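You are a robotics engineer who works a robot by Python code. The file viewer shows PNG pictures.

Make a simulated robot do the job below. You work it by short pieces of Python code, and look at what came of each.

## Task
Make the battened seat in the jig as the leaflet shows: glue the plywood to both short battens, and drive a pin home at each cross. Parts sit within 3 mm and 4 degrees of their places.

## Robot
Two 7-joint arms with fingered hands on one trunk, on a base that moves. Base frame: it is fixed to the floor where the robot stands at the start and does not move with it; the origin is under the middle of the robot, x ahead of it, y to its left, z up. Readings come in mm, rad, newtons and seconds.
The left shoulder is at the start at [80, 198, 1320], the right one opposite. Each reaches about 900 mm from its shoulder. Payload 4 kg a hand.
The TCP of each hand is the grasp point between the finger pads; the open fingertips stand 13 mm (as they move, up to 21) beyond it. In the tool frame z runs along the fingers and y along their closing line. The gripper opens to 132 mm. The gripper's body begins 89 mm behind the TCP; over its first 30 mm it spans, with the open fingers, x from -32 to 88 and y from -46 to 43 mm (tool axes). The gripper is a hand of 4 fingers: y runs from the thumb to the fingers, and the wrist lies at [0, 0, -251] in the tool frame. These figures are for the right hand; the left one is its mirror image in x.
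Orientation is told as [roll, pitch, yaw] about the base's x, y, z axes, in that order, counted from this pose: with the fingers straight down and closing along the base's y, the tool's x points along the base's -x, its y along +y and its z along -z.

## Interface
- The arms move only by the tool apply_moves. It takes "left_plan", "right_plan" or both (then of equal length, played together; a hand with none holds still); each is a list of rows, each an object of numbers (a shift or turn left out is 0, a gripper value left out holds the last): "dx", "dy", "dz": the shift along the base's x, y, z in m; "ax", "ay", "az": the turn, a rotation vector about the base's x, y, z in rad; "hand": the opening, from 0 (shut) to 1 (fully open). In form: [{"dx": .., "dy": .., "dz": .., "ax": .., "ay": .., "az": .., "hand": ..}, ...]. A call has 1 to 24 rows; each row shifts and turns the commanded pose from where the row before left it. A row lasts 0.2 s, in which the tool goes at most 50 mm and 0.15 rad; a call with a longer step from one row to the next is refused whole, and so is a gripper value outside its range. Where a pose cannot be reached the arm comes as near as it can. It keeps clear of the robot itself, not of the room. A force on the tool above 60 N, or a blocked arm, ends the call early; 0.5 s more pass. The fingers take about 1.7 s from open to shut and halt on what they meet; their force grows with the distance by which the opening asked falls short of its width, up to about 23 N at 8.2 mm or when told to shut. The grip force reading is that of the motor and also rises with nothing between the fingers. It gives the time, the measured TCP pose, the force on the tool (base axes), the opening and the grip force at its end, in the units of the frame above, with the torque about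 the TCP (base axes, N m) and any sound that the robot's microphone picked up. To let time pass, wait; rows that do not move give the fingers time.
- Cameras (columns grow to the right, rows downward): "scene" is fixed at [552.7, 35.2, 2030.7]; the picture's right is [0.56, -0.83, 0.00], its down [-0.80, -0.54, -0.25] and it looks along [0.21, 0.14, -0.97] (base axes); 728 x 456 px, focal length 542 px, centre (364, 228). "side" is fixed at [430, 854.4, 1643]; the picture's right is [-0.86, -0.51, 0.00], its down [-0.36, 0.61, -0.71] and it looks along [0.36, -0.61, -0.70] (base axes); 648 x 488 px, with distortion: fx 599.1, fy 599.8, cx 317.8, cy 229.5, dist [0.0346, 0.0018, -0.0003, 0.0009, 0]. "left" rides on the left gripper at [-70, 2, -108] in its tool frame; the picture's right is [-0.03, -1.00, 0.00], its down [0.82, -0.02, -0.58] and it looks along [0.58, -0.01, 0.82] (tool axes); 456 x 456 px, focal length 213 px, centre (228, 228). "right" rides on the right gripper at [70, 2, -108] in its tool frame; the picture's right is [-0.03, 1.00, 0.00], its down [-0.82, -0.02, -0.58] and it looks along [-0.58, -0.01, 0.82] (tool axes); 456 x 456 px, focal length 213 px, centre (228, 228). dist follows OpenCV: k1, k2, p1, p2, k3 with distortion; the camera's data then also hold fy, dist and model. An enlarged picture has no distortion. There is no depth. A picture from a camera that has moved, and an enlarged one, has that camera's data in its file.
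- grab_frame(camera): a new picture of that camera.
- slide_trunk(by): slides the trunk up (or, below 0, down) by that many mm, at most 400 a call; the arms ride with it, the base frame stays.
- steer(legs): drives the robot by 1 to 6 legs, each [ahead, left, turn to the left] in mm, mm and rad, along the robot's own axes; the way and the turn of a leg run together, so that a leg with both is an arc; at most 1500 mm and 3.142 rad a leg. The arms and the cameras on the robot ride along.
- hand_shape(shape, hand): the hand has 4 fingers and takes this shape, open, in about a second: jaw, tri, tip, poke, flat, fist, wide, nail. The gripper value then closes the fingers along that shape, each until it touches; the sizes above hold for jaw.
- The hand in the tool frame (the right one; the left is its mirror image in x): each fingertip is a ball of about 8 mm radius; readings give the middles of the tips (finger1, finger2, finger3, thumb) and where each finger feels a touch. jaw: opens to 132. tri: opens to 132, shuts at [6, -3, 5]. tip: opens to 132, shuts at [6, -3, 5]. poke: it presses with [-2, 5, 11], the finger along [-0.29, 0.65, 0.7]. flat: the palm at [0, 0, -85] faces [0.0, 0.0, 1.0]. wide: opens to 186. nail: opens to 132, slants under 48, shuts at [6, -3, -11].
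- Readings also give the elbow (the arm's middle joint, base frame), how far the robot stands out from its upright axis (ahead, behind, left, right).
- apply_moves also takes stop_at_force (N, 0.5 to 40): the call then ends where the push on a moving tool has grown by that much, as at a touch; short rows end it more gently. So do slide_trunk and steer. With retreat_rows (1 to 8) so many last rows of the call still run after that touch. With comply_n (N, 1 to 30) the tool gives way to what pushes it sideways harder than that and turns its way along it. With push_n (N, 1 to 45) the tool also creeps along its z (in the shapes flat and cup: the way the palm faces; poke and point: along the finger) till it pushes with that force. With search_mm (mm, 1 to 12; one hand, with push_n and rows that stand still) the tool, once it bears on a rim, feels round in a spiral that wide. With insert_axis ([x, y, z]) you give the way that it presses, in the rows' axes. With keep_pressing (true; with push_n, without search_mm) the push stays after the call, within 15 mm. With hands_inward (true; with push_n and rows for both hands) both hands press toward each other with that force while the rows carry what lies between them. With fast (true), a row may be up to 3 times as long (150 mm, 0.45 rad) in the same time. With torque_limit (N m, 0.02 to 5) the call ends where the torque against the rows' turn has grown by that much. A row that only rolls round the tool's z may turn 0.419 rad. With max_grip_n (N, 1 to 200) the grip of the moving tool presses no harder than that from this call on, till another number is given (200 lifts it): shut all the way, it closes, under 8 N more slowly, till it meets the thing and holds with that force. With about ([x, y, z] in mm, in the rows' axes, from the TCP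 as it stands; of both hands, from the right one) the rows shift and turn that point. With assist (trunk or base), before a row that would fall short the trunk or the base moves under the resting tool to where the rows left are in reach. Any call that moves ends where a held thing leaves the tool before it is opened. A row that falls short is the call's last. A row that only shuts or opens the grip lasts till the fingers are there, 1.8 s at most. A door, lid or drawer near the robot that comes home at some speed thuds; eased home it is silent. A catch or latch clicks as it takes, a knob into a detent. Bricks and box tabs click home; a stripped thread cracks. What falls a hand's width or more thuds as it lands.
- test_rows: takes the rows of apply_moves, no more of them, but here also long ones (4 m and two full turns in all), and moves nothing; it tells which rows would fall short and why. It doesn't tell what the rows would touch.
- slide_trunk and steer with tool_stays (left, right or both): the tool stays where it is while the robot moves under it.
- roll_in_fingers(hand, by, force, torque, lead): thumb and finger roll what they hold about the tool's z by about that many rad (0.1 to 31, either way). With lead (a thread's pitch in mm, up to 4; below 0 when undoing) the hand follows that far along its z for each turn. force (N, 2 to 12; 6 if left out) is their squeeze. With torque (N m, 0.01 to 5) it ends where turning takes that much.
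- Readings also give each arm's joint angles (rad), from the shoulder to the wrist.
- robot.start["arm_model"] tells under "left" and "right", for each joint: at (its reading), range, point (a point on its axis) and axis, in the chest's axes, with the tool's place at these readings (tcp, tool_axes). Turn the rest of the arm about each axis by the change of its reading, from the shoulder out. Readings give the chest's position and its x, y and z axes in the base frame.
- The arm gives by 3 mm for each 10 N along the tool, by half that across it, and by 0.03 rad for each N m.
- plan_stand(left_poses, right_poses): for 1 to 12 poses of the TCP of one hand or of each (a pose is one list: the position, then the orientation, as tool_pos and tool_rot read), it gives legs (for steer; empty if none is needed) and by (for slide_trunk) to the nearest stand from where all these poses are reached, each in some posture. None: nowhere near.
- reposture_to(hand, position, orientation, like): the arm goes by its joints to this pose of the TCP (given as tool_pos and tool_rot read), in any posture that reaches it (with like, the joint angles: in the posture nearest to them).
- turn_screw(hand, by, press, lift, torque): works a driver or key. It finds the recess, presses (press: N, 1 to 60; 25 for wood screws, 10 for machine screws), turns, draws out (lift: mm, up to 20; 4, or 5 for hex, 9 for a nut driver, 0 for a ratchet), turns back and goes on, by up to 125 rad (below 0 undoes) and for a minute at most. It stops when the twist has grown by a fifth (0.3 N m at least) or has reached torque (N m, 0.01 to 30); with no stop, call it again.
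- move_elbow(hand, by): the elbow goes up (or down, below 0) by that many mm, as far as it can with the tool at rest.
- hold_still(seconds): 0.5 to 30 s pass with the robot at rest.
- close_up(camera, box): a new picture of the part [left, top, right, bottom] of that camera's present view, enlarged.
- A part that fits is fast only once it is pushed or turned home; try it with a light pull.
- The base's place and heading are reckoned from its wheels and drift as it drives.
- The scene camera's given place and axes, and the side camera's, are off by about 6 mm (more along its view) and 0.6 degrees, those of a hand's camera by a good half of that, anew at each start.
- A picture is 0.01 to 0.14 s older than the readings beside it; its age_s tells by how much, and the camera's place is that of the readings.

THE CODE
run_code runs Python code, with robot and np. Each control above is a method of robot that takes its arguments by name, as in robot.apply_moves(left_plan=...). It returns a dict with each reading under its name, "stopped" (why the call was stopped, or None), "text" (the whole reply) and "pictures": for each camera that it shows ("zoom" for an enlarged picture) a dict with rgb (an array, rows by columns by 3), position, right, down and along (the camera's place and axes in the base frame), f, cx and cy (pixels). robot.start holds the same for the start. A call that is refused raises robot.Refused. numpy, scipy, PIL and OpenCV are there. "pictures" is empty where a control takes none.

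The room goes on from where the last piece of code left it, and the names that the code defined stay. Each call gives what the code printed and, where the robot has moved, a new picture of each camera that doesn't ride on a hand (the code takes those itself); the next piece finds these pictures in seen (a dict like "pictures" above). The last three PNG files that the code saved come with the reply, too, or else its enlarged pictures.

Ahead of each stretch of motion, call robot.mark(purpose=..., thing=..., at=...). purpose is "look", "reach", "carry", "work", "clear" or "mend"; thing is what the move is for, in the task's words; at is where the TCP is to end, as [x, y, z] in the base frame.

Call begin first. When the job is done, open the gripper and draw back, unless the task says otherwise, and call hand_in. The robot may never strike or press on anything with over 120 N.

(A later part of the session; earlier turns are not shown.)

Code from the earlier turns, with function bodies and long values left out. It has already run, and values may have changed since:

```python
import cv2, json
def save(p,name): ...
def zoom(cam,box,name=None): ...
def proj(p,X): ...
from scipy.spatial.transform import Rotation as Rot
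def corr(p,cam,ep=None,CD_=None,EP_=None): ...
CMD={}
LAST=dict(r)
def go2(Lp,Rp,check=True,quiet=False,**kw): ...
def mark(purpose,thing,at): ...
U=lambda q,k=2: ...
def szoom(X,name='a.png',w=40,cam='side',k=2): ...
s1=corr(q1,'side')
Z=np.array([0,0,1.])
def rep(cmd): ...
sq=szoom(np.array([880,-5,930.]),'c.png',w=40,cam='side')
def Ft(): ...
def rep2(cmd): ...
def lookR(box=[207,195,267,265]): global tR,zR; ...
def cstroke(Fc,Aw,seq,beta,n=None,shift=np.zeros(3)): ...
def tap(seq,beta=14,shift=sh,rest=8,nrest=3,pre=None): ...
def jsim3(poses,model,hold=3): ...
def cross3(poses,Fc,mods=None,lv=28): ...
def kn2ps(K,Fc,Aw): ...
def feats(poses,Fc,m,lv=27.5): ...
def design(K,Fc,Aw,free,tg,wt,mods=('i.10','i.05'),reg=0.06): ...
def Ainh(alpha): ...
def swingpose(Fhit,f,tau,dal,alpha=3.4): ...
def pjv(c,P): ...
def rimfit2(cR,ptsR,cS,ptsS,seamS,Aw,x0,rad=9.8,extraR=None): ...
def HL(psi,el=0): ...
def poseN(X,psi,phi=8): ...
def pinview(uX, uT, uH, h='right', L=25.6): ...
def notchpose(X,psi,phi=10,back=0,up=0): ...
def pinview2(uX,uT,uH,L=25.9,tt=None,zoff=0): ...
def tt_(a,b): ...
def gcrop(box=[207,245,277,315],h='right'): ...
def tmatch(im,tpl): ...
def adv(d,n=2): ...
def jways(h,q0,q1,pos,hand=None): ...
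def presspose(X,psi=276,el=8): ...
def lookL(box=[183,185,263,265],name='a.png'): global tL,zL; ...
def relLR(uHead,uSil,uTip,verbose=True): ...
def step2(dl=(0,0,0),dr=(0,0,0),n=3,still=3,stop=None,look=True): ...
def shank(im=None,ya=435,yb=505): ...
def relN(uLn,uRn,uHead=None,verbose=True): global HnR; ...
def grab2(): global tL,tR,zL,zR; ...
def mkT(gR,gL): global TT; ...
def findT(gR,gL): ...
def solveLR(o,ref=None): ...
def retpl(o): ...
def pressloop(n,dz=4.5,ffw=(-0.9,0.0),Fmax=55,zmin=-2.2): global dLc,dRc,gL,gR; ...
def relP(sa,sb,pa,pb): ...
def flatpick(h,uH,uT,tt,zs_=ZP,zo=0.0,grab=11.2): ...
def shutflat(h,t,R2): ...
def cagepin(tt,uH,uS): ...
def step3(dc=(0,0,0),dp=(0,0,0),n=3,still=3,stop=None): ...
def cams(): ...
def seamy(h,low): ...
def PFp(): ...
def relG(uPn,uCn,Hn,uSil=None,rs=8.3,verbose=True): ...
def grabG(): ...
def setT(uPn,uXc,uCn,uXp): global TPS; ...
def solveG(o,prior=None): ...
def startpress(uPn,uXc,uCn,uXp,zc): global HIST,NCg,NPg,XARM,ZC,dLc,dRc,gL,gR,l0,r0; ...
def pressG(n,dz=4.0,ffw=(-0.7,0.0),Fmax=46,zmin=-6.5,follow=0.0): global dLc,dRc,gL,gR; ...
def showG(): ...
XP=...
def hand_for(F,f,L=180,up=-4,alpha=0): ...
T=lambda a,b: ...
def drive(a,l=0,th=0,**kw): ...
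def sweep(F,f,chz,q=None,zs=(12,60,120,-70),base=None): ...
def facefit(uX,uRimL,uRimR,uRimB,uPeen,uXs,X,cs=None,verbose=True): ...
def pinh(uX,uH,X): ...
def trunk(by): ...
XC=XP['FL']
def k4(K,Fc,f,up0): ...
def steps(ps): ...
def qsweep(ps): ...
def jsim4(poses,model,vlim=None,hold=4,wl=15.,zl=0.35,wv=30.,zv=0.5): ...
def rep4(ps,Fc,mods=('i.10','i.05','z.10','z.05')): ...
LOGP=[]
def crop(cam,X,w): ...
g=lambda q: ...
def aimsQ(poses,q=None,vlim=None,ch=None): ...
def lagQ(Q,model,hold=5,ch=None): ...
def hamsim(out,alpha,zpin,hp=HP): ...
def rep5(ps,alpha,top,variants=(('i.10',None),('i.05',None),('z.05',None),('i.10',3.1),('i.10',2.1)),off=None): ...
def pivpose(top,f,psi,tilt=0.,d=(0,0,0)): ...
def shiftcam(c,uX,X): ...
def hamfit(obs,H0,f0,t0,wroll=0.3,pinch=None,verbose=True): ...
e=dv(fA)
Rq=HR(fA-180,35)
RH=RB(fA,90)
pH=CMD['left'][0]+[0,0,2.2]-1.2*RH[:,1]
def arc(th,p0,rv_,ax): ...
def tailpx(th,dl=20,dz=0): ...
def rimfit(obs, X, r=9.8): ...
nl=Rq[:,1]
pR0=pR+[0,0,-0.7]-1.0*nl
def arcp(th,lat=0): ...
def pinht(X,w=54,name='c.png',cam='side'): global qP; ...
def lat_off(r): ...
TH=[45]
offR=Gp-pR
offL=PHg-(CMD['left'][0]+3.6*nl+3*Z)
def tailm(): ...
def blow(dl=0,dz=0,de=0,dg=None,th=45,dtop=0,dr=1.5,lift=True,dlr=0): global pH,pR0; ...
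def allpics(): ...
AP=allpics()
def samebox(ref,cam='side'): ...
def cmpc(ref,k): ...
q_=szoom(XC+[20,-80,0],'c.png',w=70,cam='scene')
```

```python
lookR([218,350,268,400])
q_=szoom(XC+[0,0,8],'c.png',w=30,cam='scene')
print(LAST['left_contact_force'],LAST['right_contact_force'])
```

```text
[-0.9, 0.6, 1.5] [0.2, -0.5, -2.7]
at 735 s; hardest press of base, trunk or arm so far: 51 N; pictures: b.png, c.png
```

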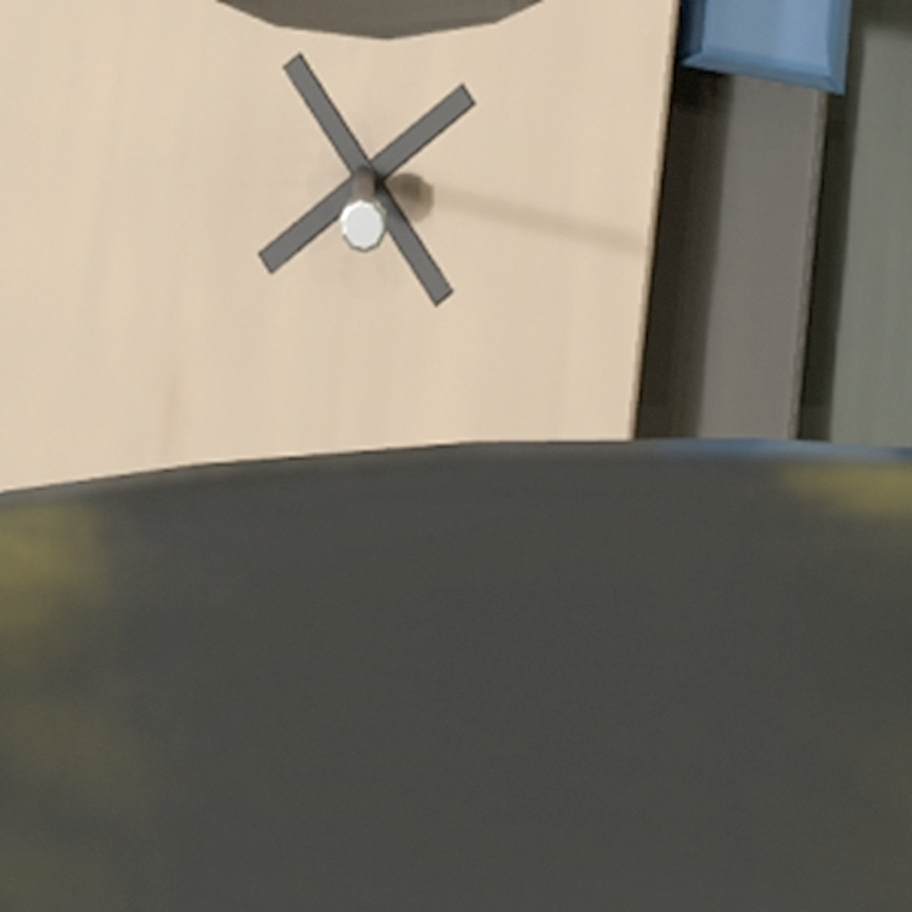

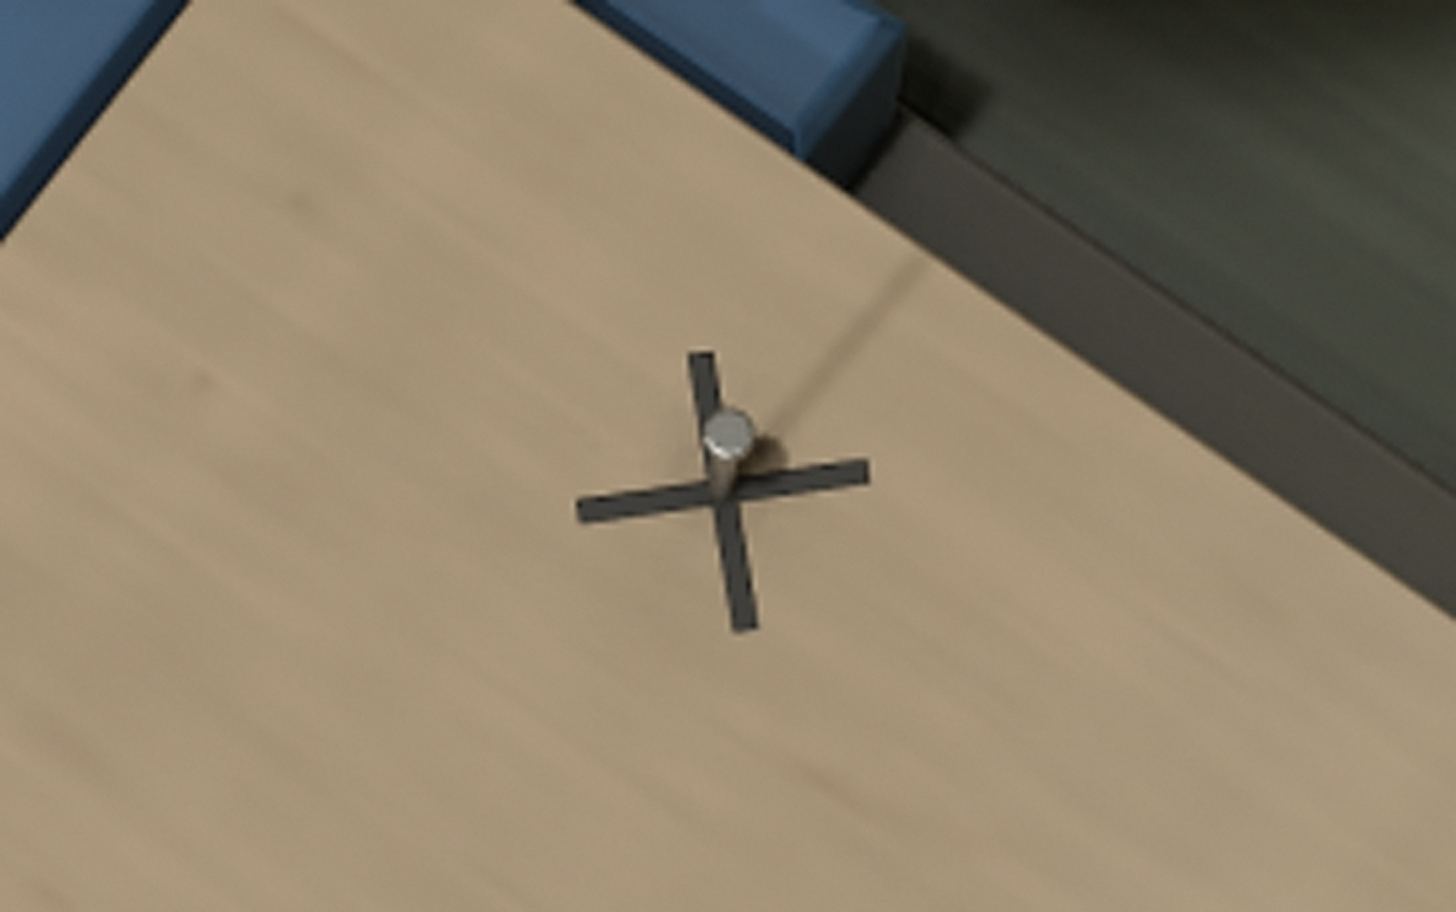

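```python
r=blow(dl=1.5,dtop=1.5,dz=-1.5,dg=-1.2,th=50)
print(r['left_tool_pos'],np.degrees(r['left_tool_rot']))
pinht(XC);lookR([218,350,268,400]);q_=szoom(XC+[0,0,8],'a.png',w=30,cam='scene')
```

```text
t 740.9 stopped None heard thud off 0.9 FR [-0.8, -0.7, 0.2] FL [0.8, 0.5, -0.9] tail (np.float64(202.1), np.int64(464)) 
 Rtips [[-17.5, 6.2, 1.6], [-17.6, -4.4, 1.2]] Ltips [[17.9, 12.8, 3.9], [17.6, -11.3, 4.4]] Ltouch [[17.4, 9.5, 3.6], [18.1, -7.8, 3.9]]
[851.0, 462.4, 972.5] [ 0.2864789  -0.51566202 98.37685342]
at 741 s; hardest press of base, trunk or arm so far: 51 N; pictures: scene, side, c.png, b.png, a.png
```

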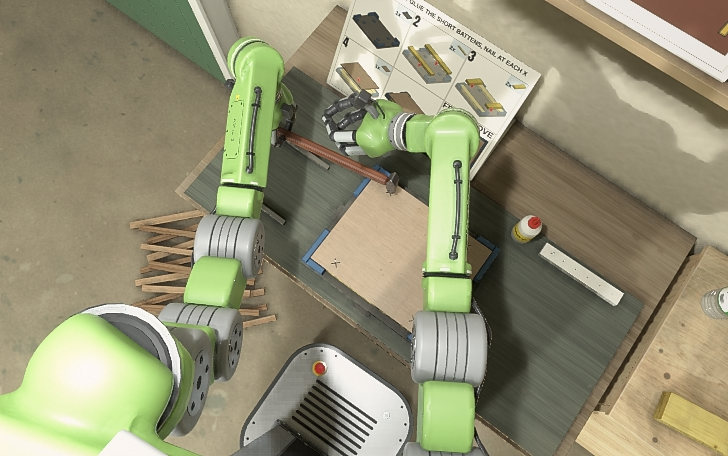

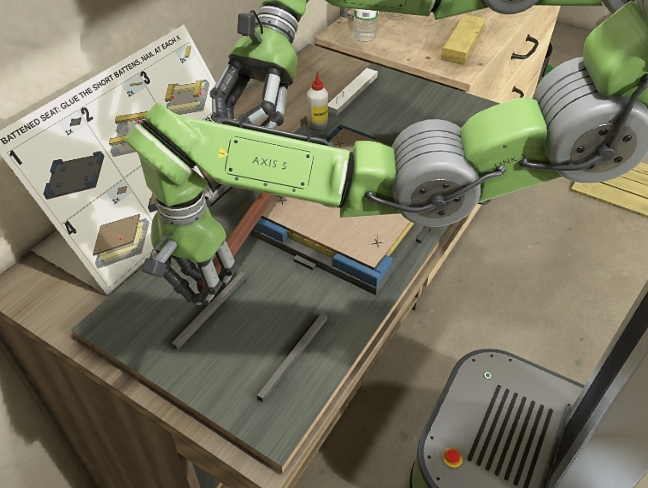

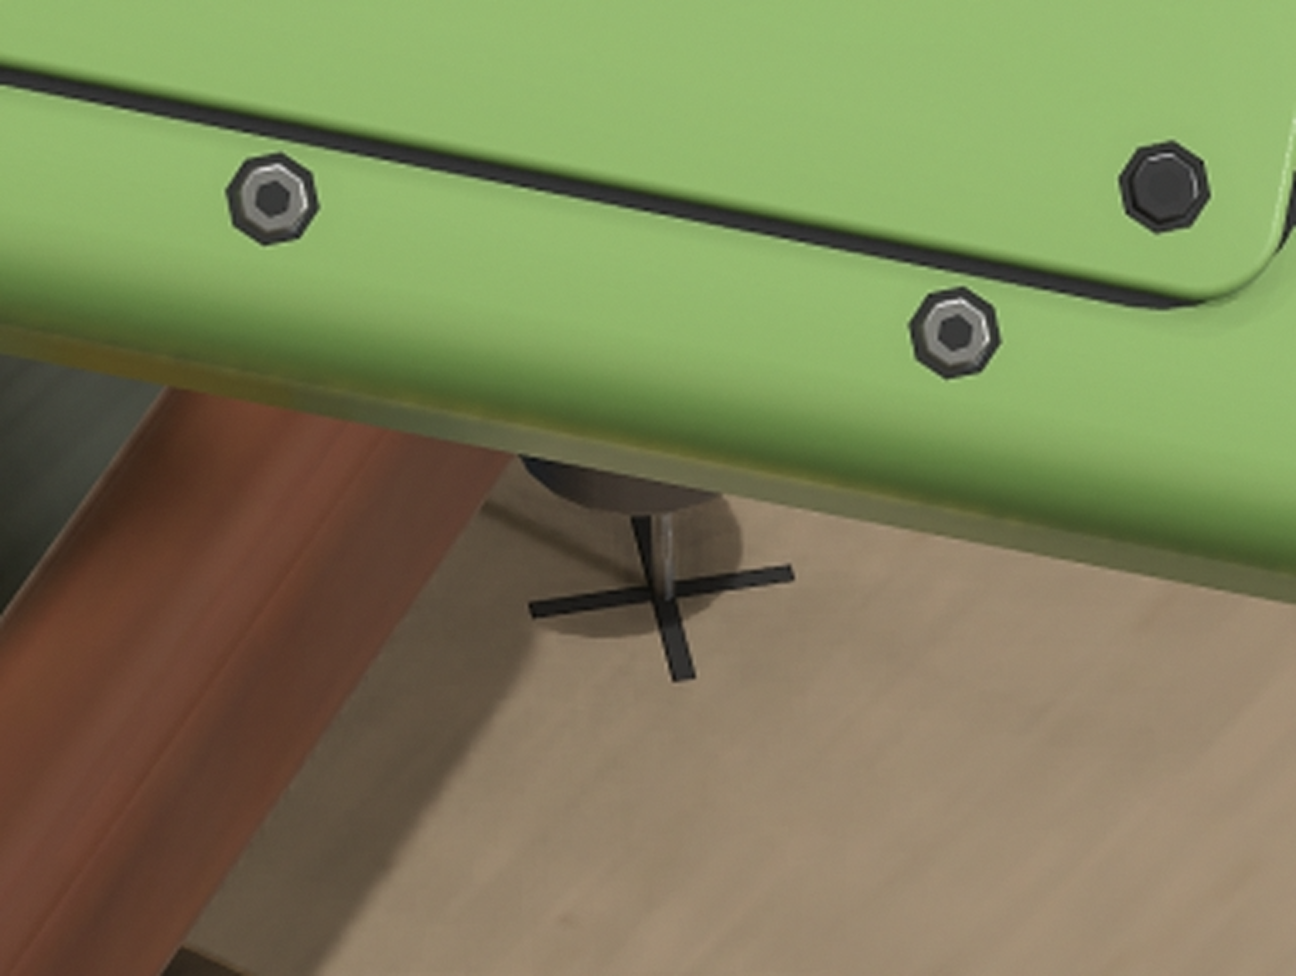

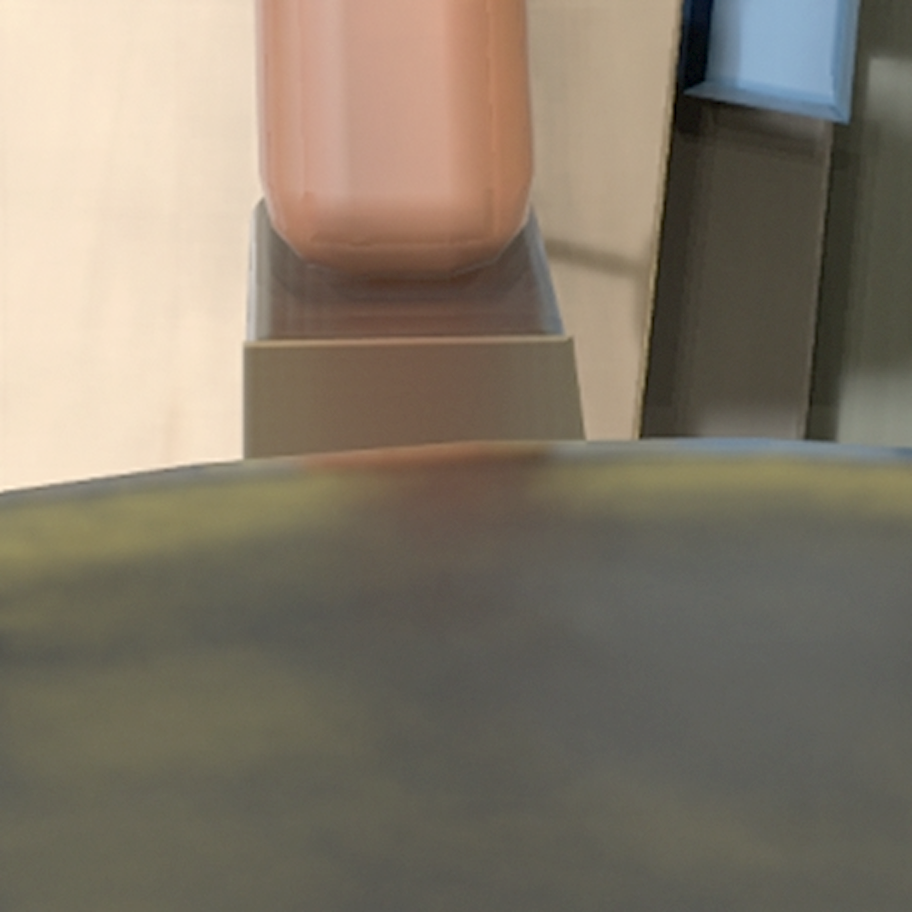

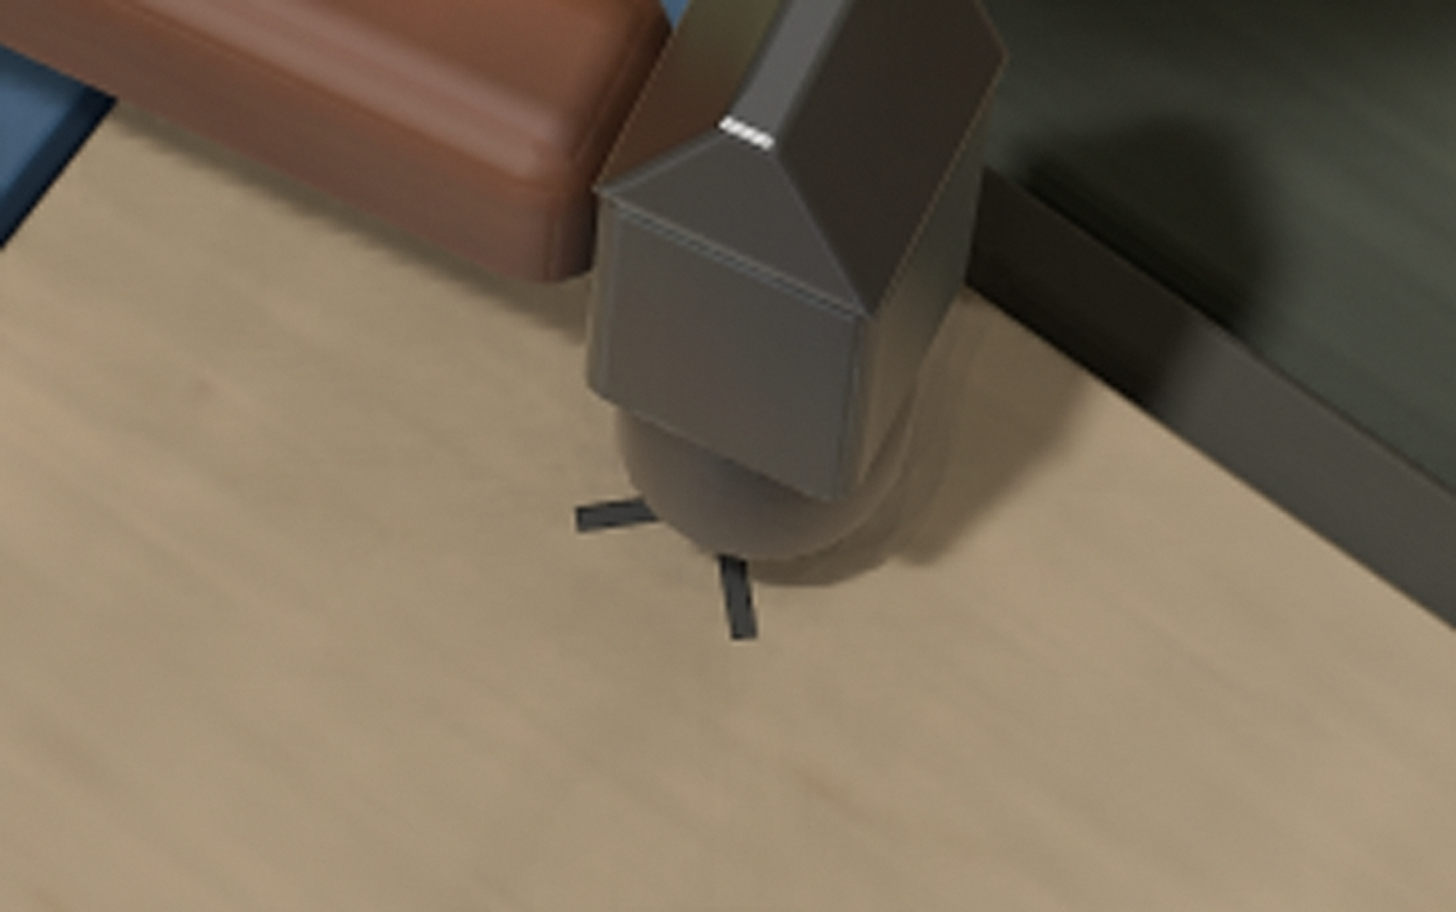

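```python
c1=shiftcam(corr(qP,'side'),(662,593),XC);c2=shiftcam(corr(q_,'scene'),(722,501),XC)
x=rimfit([(c1,[(522,458),(570,497),(640,514),(690,508),(724,494)]),(c2,[(625,470),(670,528),(760,560),(830,545),(880,500)])],XC)
lookL([128,110,348,330],'a.png')
zs=zoom('scene',[255,110,315,148]);save(U(zs,2),'c.png')
print(pR0,pH,pR0+offR,pH+offL,XC+x+[0,0,39.6])
```

```text
face-cross [ 1.5 -1.2 15.3] [-0.14 -0.18  0.1   0.17  0.11 -0.06 -0.1  -0.08  0.02 -0.15]
[878.75050327 243.98633209 983.10612604] [849.8615018  459.80941731 973.40080869] [879.10043396 235.21575413 965.40933105] [849.99230454 443.0468476  968.16501722] [888.71852738 193.18833824 968.36312836]
at 741 s; hardest press of base, trunk or arm so far: 51 N; pictures: a.png, c.png
```

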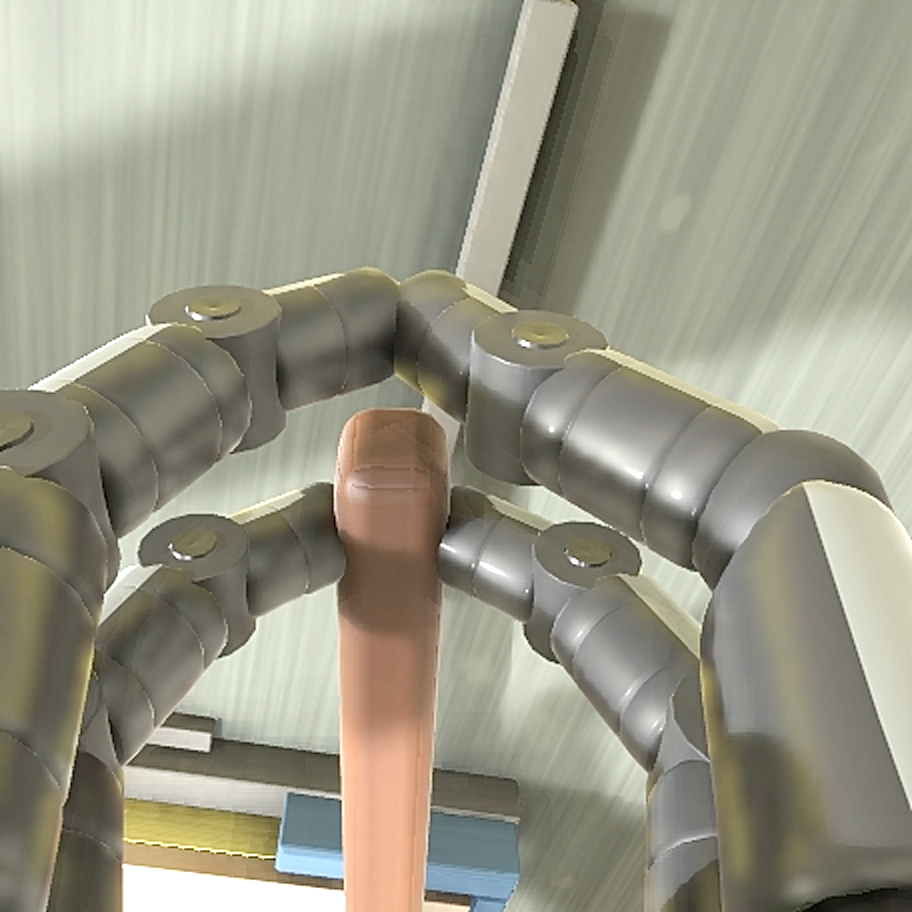

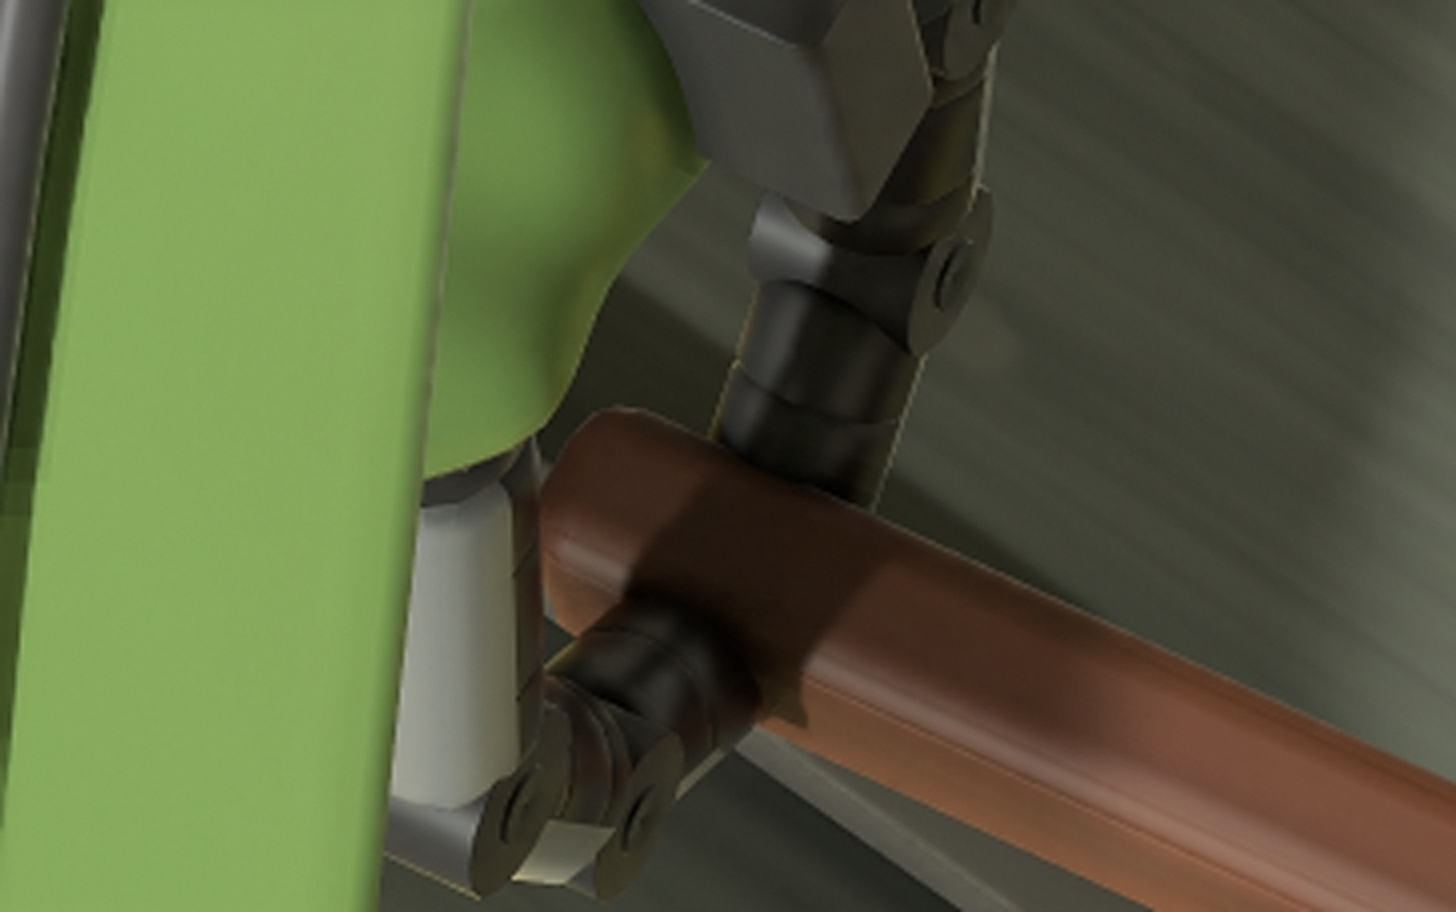

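```python
def blow(dl=0,dz=0,de=0,dg=None,th=50,dtop=0,dr=1.5,lift=True,dlr=0,purpose='work'):
    """from the top: shift hinge (dl sideways, de along the handle, dz), let swing, regrasp dg lower, lift"""
    global pH,pR0
    sh=dl*nl+de*e+dz*Z;pH=CMD['left'][0]+sh;pt=CMD['right'][0]+dtop*nl+de*e+dz*Z;pR0=pR0+de*e+(dz if dg is None else dg)*Z+dlr*nl
    rv_=(pR0+offR)-(pH+offL);ax_=np.cross(e,Z)
    def A(t,push=0):
        v=Rot.from_rotvec(np.radians(t)*ax_).as_matrix()@rv_;return pR0+v-rv_-push*v/np.linalg.norm(v)
    Rp=[]
    if np.linalg.norm(sh)>0 or dtop: Rp+=[(pt,Rq,0.0)]
    Rp+=[(pt,Rq,0.3)]
    t0=TH[0];n=int(np.ceil((t0-3)/12.6))
    Rp+=[(A(t),Rq,0.3) for t in 3+(t0-3)*(1-np.arange(1,n+1)/n)]+[(pR0,Rq,0.3),(pR0,Rq,0.0)]
    if lift:
        n=int(np.ceil((th-3)/12.6));u=np.arange(0,n+1)/n
        Rp+=[(A(t,dr*min(1,2*t/th)),Rq,0.0) for t in 3+(th-3)*u];TH[0]=th
    Lp=[(pH,RH)]*len(Rp)
    mark(purpose,'pin',Rp[-1][0])
    r=go2(Lp,Rp,check=False,quiet=True);tp=np.array(r['right_fingertips'])
    print('t',r['t'],'stopped',r['stopped'],'heard',r.get('heard'),'off %.1f sep %.1f'%(lat_off(r),tp[1,1]-tp[2,1]),'FR',r['right_contact_force'],'FL',r['left_contact_force'],'tail',tailm(),'\n Rtips',r['right_fingertips'][1:3],'Rtouch',(r.get('right_touch') or [0]*4)[1:3],'Ltips',r['left_fingertips'][1:3],'Ltouch',r['left_touch'][1:3])
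    return r
r=blow(th=50,purpose='mend')
pinht(XC);lookR([108,110,348,350]);q_=szoom(XC+[0,0,8],'a.png',w=30,cam='scene')
```

```text
t 746.6 stopped None heard None off 1.3 sep 28.0 FR [-0.5, -0.7, -2.9] FL [0.2, 0.9, 0.6] tail (np.float64(204.8), np.int64(402)) 
 Rtips [[-17.6, 15.3, 4.1], [-19.0, -12.7, 4.6]] Rtouch [[-17.9, 9.7, 5.1], [-18.0, -8.0, 3.1]] Ltips [[17.9, 12.8, 3.9], [17.7, -9.5, 3.9]] Ltouch [[20.0, 9.9, 7.4], [17.5, -7.6, 6.6]]
at 747 s; hardest press of base, trunk or arm so far: 51 N; pictures: scene, side, c.png, b.png, a.png
```

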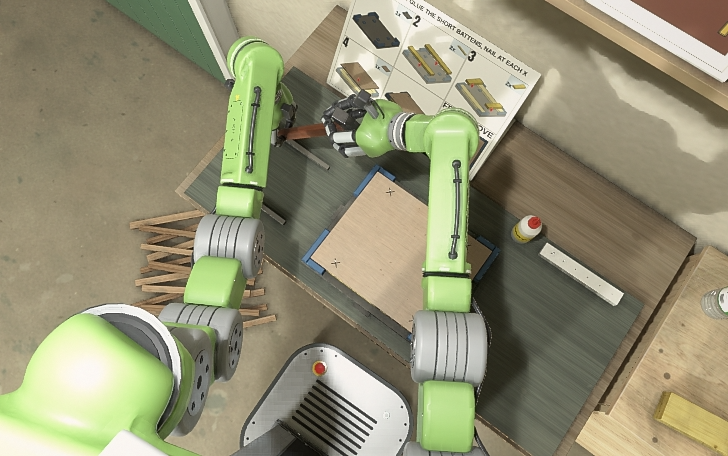

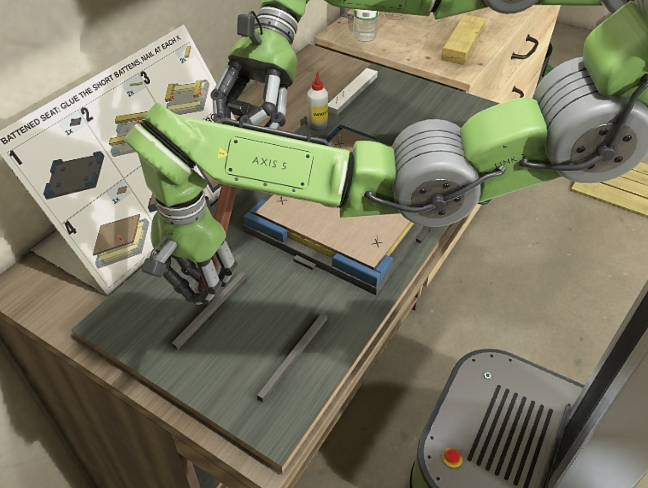

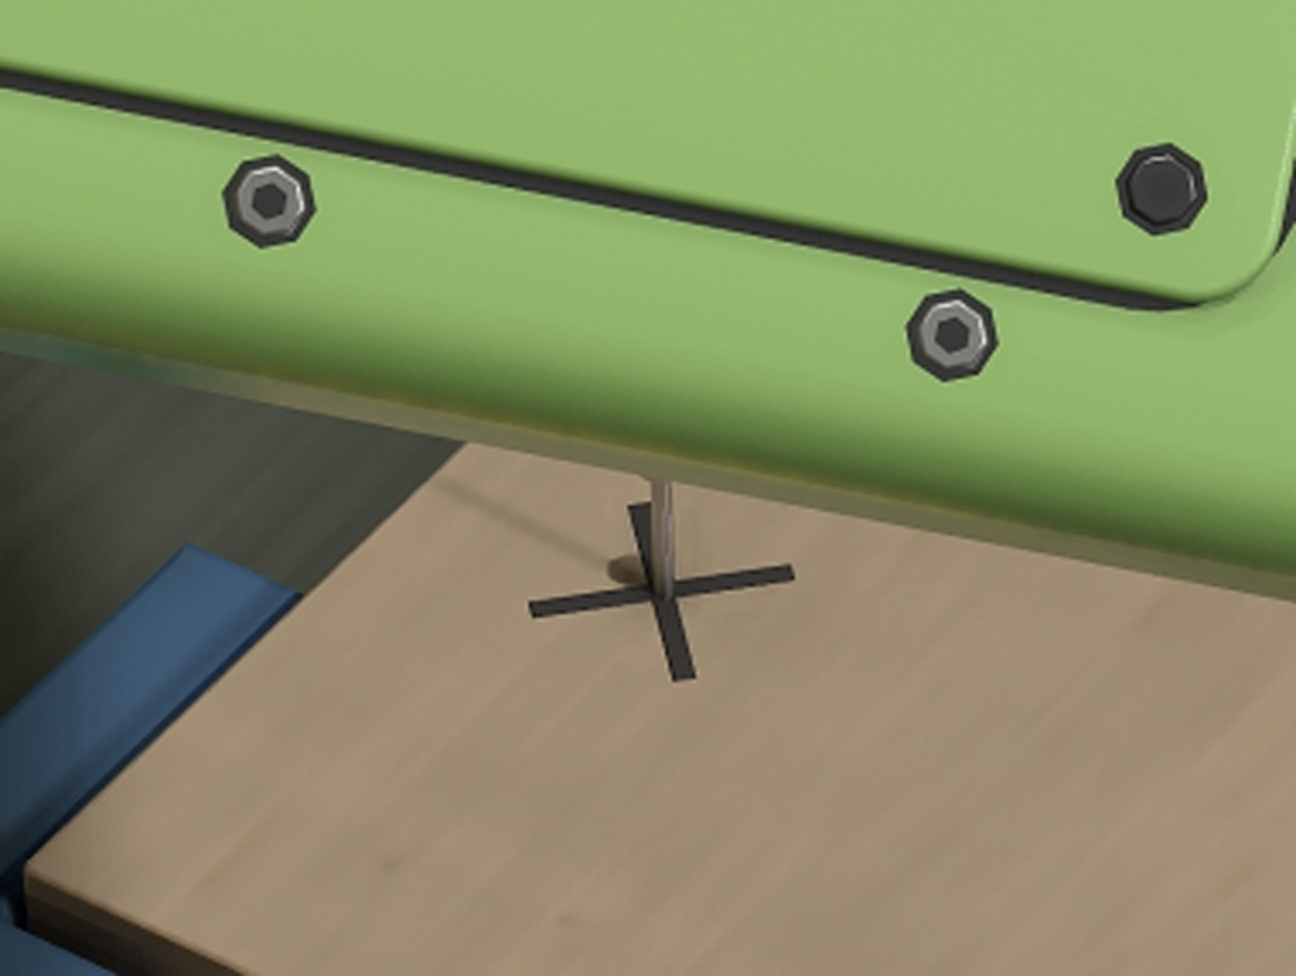

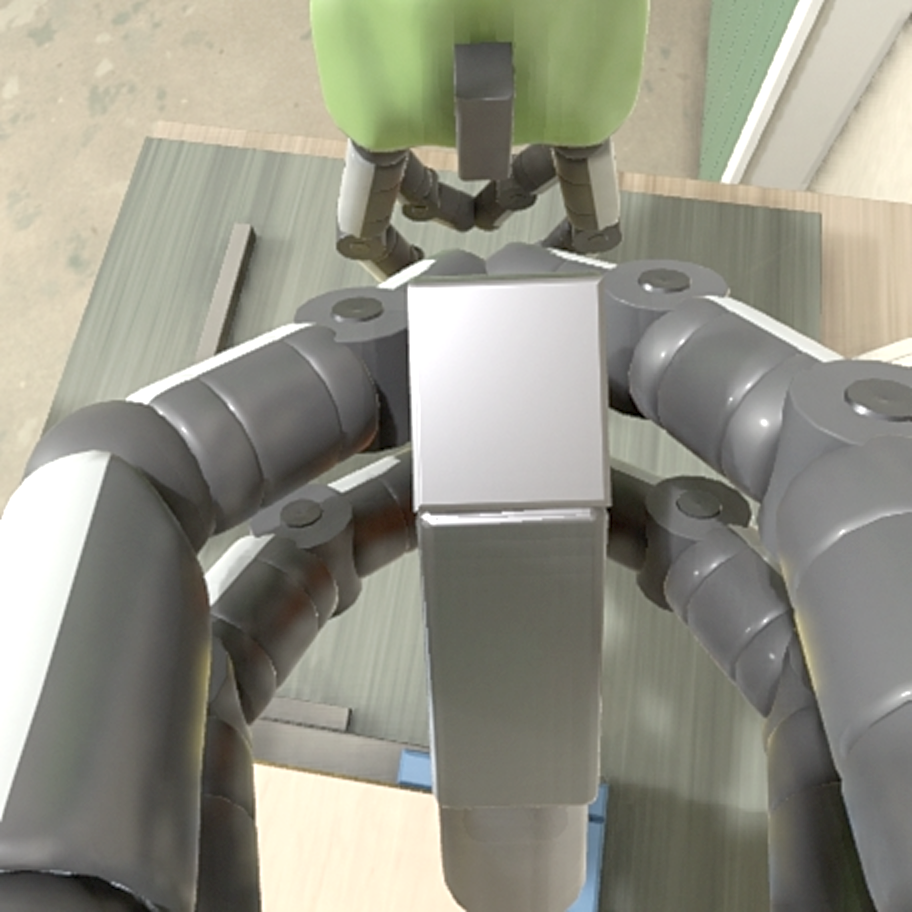

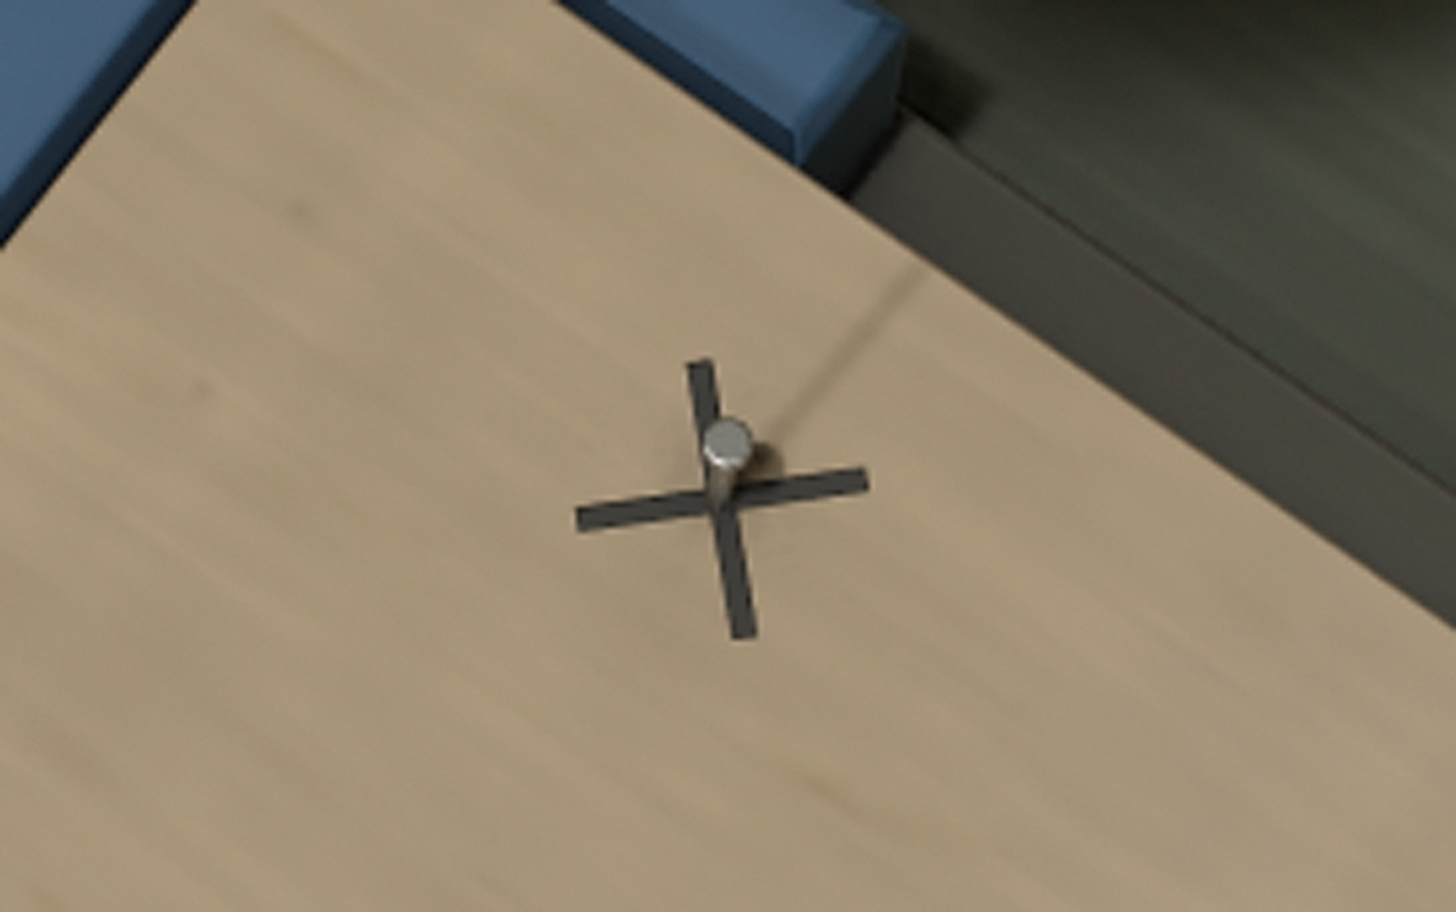

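```python
def scn(X,name=None,ref=None):
    global qC
    qC=crop('scene',X+[0,0,8],30)
    if name: save(U(qC,2),name)
    return qC
def pair(X,name='a.png'):
    a=crop('side',X+[0,0,11],54);b=crop('scene',X+[0,0,8],30)
    A=U(a,2)[338:738,460:860];B=U(b,2)[270:670,528:928];return np.hstack([A,B])
ims=[]
for i in range(2):
    r=blow(dz=-2,dg=-2.2,dr=1.0);ims.append(pair(XC))
    tp=np.array(r['right_fingertips'])
    if r['stopped'] or abs(lat_off(r)-1.3)>3.5 or tp[1,1]-tp[2,1]<20: break
save(np.vstack(ims),'a.png')
```

```text
t 752.2 stopped None heard thud off 1.4 sep 27.8 FR [0.1, -0.6, -3.9] FL [-0.4, -0.6, 2.1] tail (np.float64(230.8), np.int64(402)) 
 Rtips [[-17.6, 15.3, 4.1], [-17.9, -12.5, 4.0]] Rtouch [[-17.7, 10.8, 4.4], [-18.0, -7.8, 3.1]] Ltips [[17.9, 12.8, 3.9], [17.7, -9.5, 3.9]] Ltouch [[18.9, 10.4, 6.3], [18.0, -7.7, 6.0]]
t 758.5 stopped None heard thud off 1.9 sep 28.9 FR [0.0, -0.1, -3.9] FL [-0.4, 1.6, -0.1] tail (np.float64(242.0), np.int64(402)) 
 Rtips [[-18.2, 16.4, 4.0], [-17.9, -12.5, 4.0]] Rtouch [[-17.5, 11.5, 3.6], [-17.7, -6.9, 4.0]] Ltips [[17.9, 12.8, 3.9], [17.7, -9.5, 3.9]] Ltouch [[19.4, 9.9, 6.2], [17.8, -8.0, 6.9]]
at 759 s; hardest press of base, trunk or arm so far: 51 N; pictures: scene, side, a.png
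```

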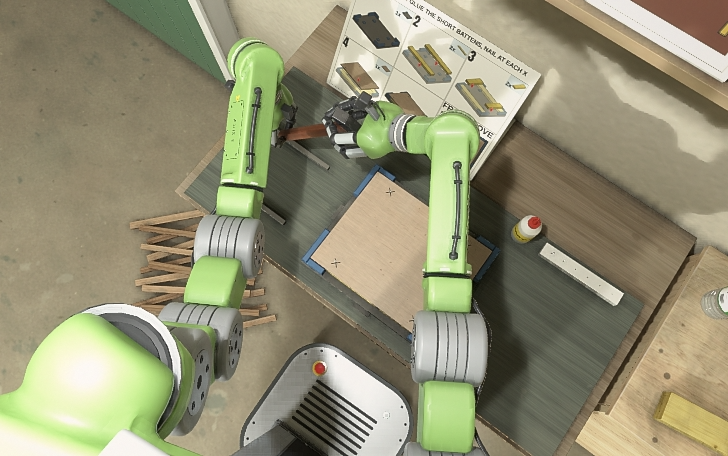

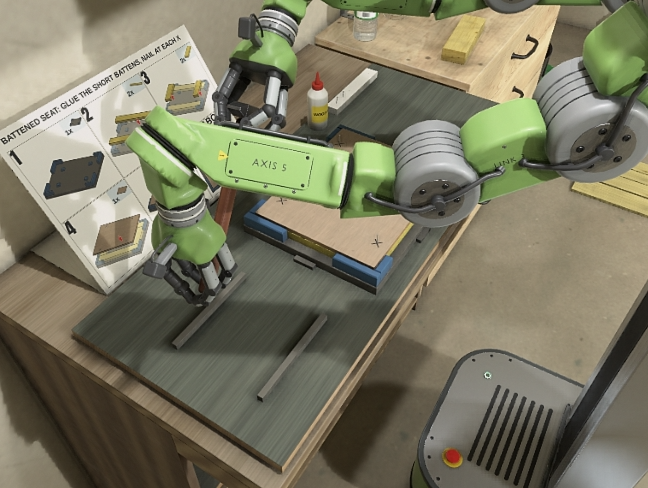

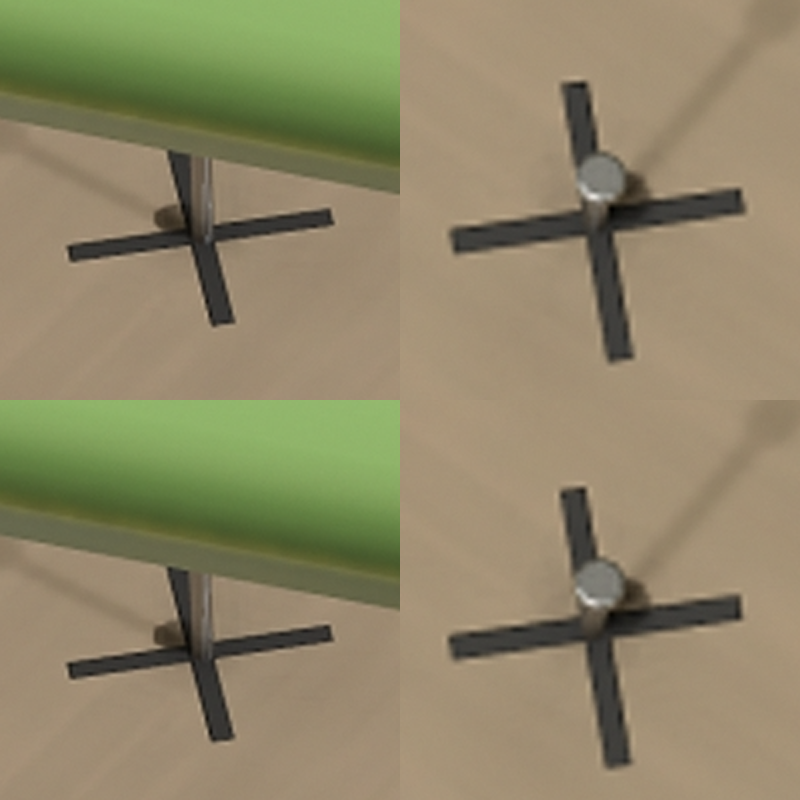

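```python
def blow(dl=0,dz=0,de=0,dg=None,th=50,dtop=0,dr=1.5,lift=True,dlr=0,purpose='work',press=0):
    """from the top: shift hinge (dl sideways, de along the handle, dz), let swing, regrasp dg lower, lift"""
    global pH,pR0,ARC
    sh=dl*nl+de*e+dz*Z;pH=CMD['left'][0]+sh;pt=CMD['right'][0]+dtop*nl+de*e+dz*Z;pR0=pR0+de*e+(dz if dg is None else dg)*Z+dlr*nl
    rv_=(pR0+offR)-(pH+offL);ax_=np.cross(e,Z)
    def A(t,push=0):
        v=Rot.from_rotvec(np.radians(t)*ax_).as_matrix()@rv_;return pR0+v-rv_-push*v/np.linalg.norm(v)
    ARC=A;Rp=[]
    if np.linalg.norm(sh)>0 or dtop: Rp+=[(pt,Rq,0.0)]
    Rp+=[(pt,Rq,0.3)]
    t0=TH[0];n=int(np.ceil((t0-3)/12.6))
    Rp+=[(A(t),Rq,0.3) for t in 3+(t0-3)*(1-np.arange(1,n+1)/n)]+[(pR0,Rq,0.3),(pR0,Rq,0.0)]
    if press: Rp+=[(pR0-press*Z,Rq,0.0)]*2
    if lift:
        n=int(np.ceil((th-3)/12.6));u=np.arange(0,n+1)/n
        Rp+=[(A(t,dr*min(1,2*t/th)),Rq,0.0) for t in 3+(th-3)*u];TH[0]=th
    Lp=[(pH,RH)]*len(Rp)
    mark(purpose,'pin',Rp[-1][0])
    r=go2(Lp,Rp,check=False,quiet=True);rep(r)
    return r
def rep(r):
    tp=np.array(r['right_fingertips'])
    print('t',r['t'],'stopped',r['stopped'],'heard',r.get('heard'),'off %.1f sep %.1f'%(lat_off(r),tp[1,1]-tp[2,1]),'FR',r['right_contact_force'],'FL',r['left_contact_force'],'tail',tailm(),'\n Rtips',r['right_fingertips'][1:3],'Rtouch',(r.get('right_touch') or [0]*4)[1:3],'Ltips',r['left_fingertips'][1:3],'Ltouch',r['left_touch'][1:3])
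def liftup(th=50,dr=1.5):
    n=int(np.ceil((th-3)/12.6));u=np.arange(0,n+1)/n
    Rp=[(ARC(t,dr*min(1,2*t/th)),Rq,0.0) for t in 3+(th-3)*u];TH[0]=th
    mark('work','pin',Rp[-1][0]);r=go2([(pH,RH)]*len(Rp),Rp,check=False,quiet=True);rep(r);return r
r=blow(dz=-1.5,dg=-1.0,press=6,lift=False);print(r.get('right_mean force'))
ims=[pair(XC)]
q_=szoom(np.array([835,246,897.]),'b.png',w=45)
save(np.vstack(ims),'a.png')
```

```text
t 763.5 stopped None heard thud off 1.1 sep 27.2 FR [-0.1, 0.3, 7.0] FL [0.2, -0.5, -2.5] tail (np.float64(221.9), np.int64(398)) 
 Rtips [[-18.2, 14.7, 4.1], [-17.9, -12.5, 4.0]] Rtouch [[-18.5, 10.0, 4.3], [-17.7, -7.9, 4.2]] Ltips [[17.9, 12.8, 3.9], [17.4, -11.2, 4.3]] Ltouch [[18.3, 9.8, 3.9], [18.8, -8.3, 4.3]]
None
at 764 s; hardest press of base, trunk or arm so far: 51 N; pictures: scene, side, b.png, a.png
```

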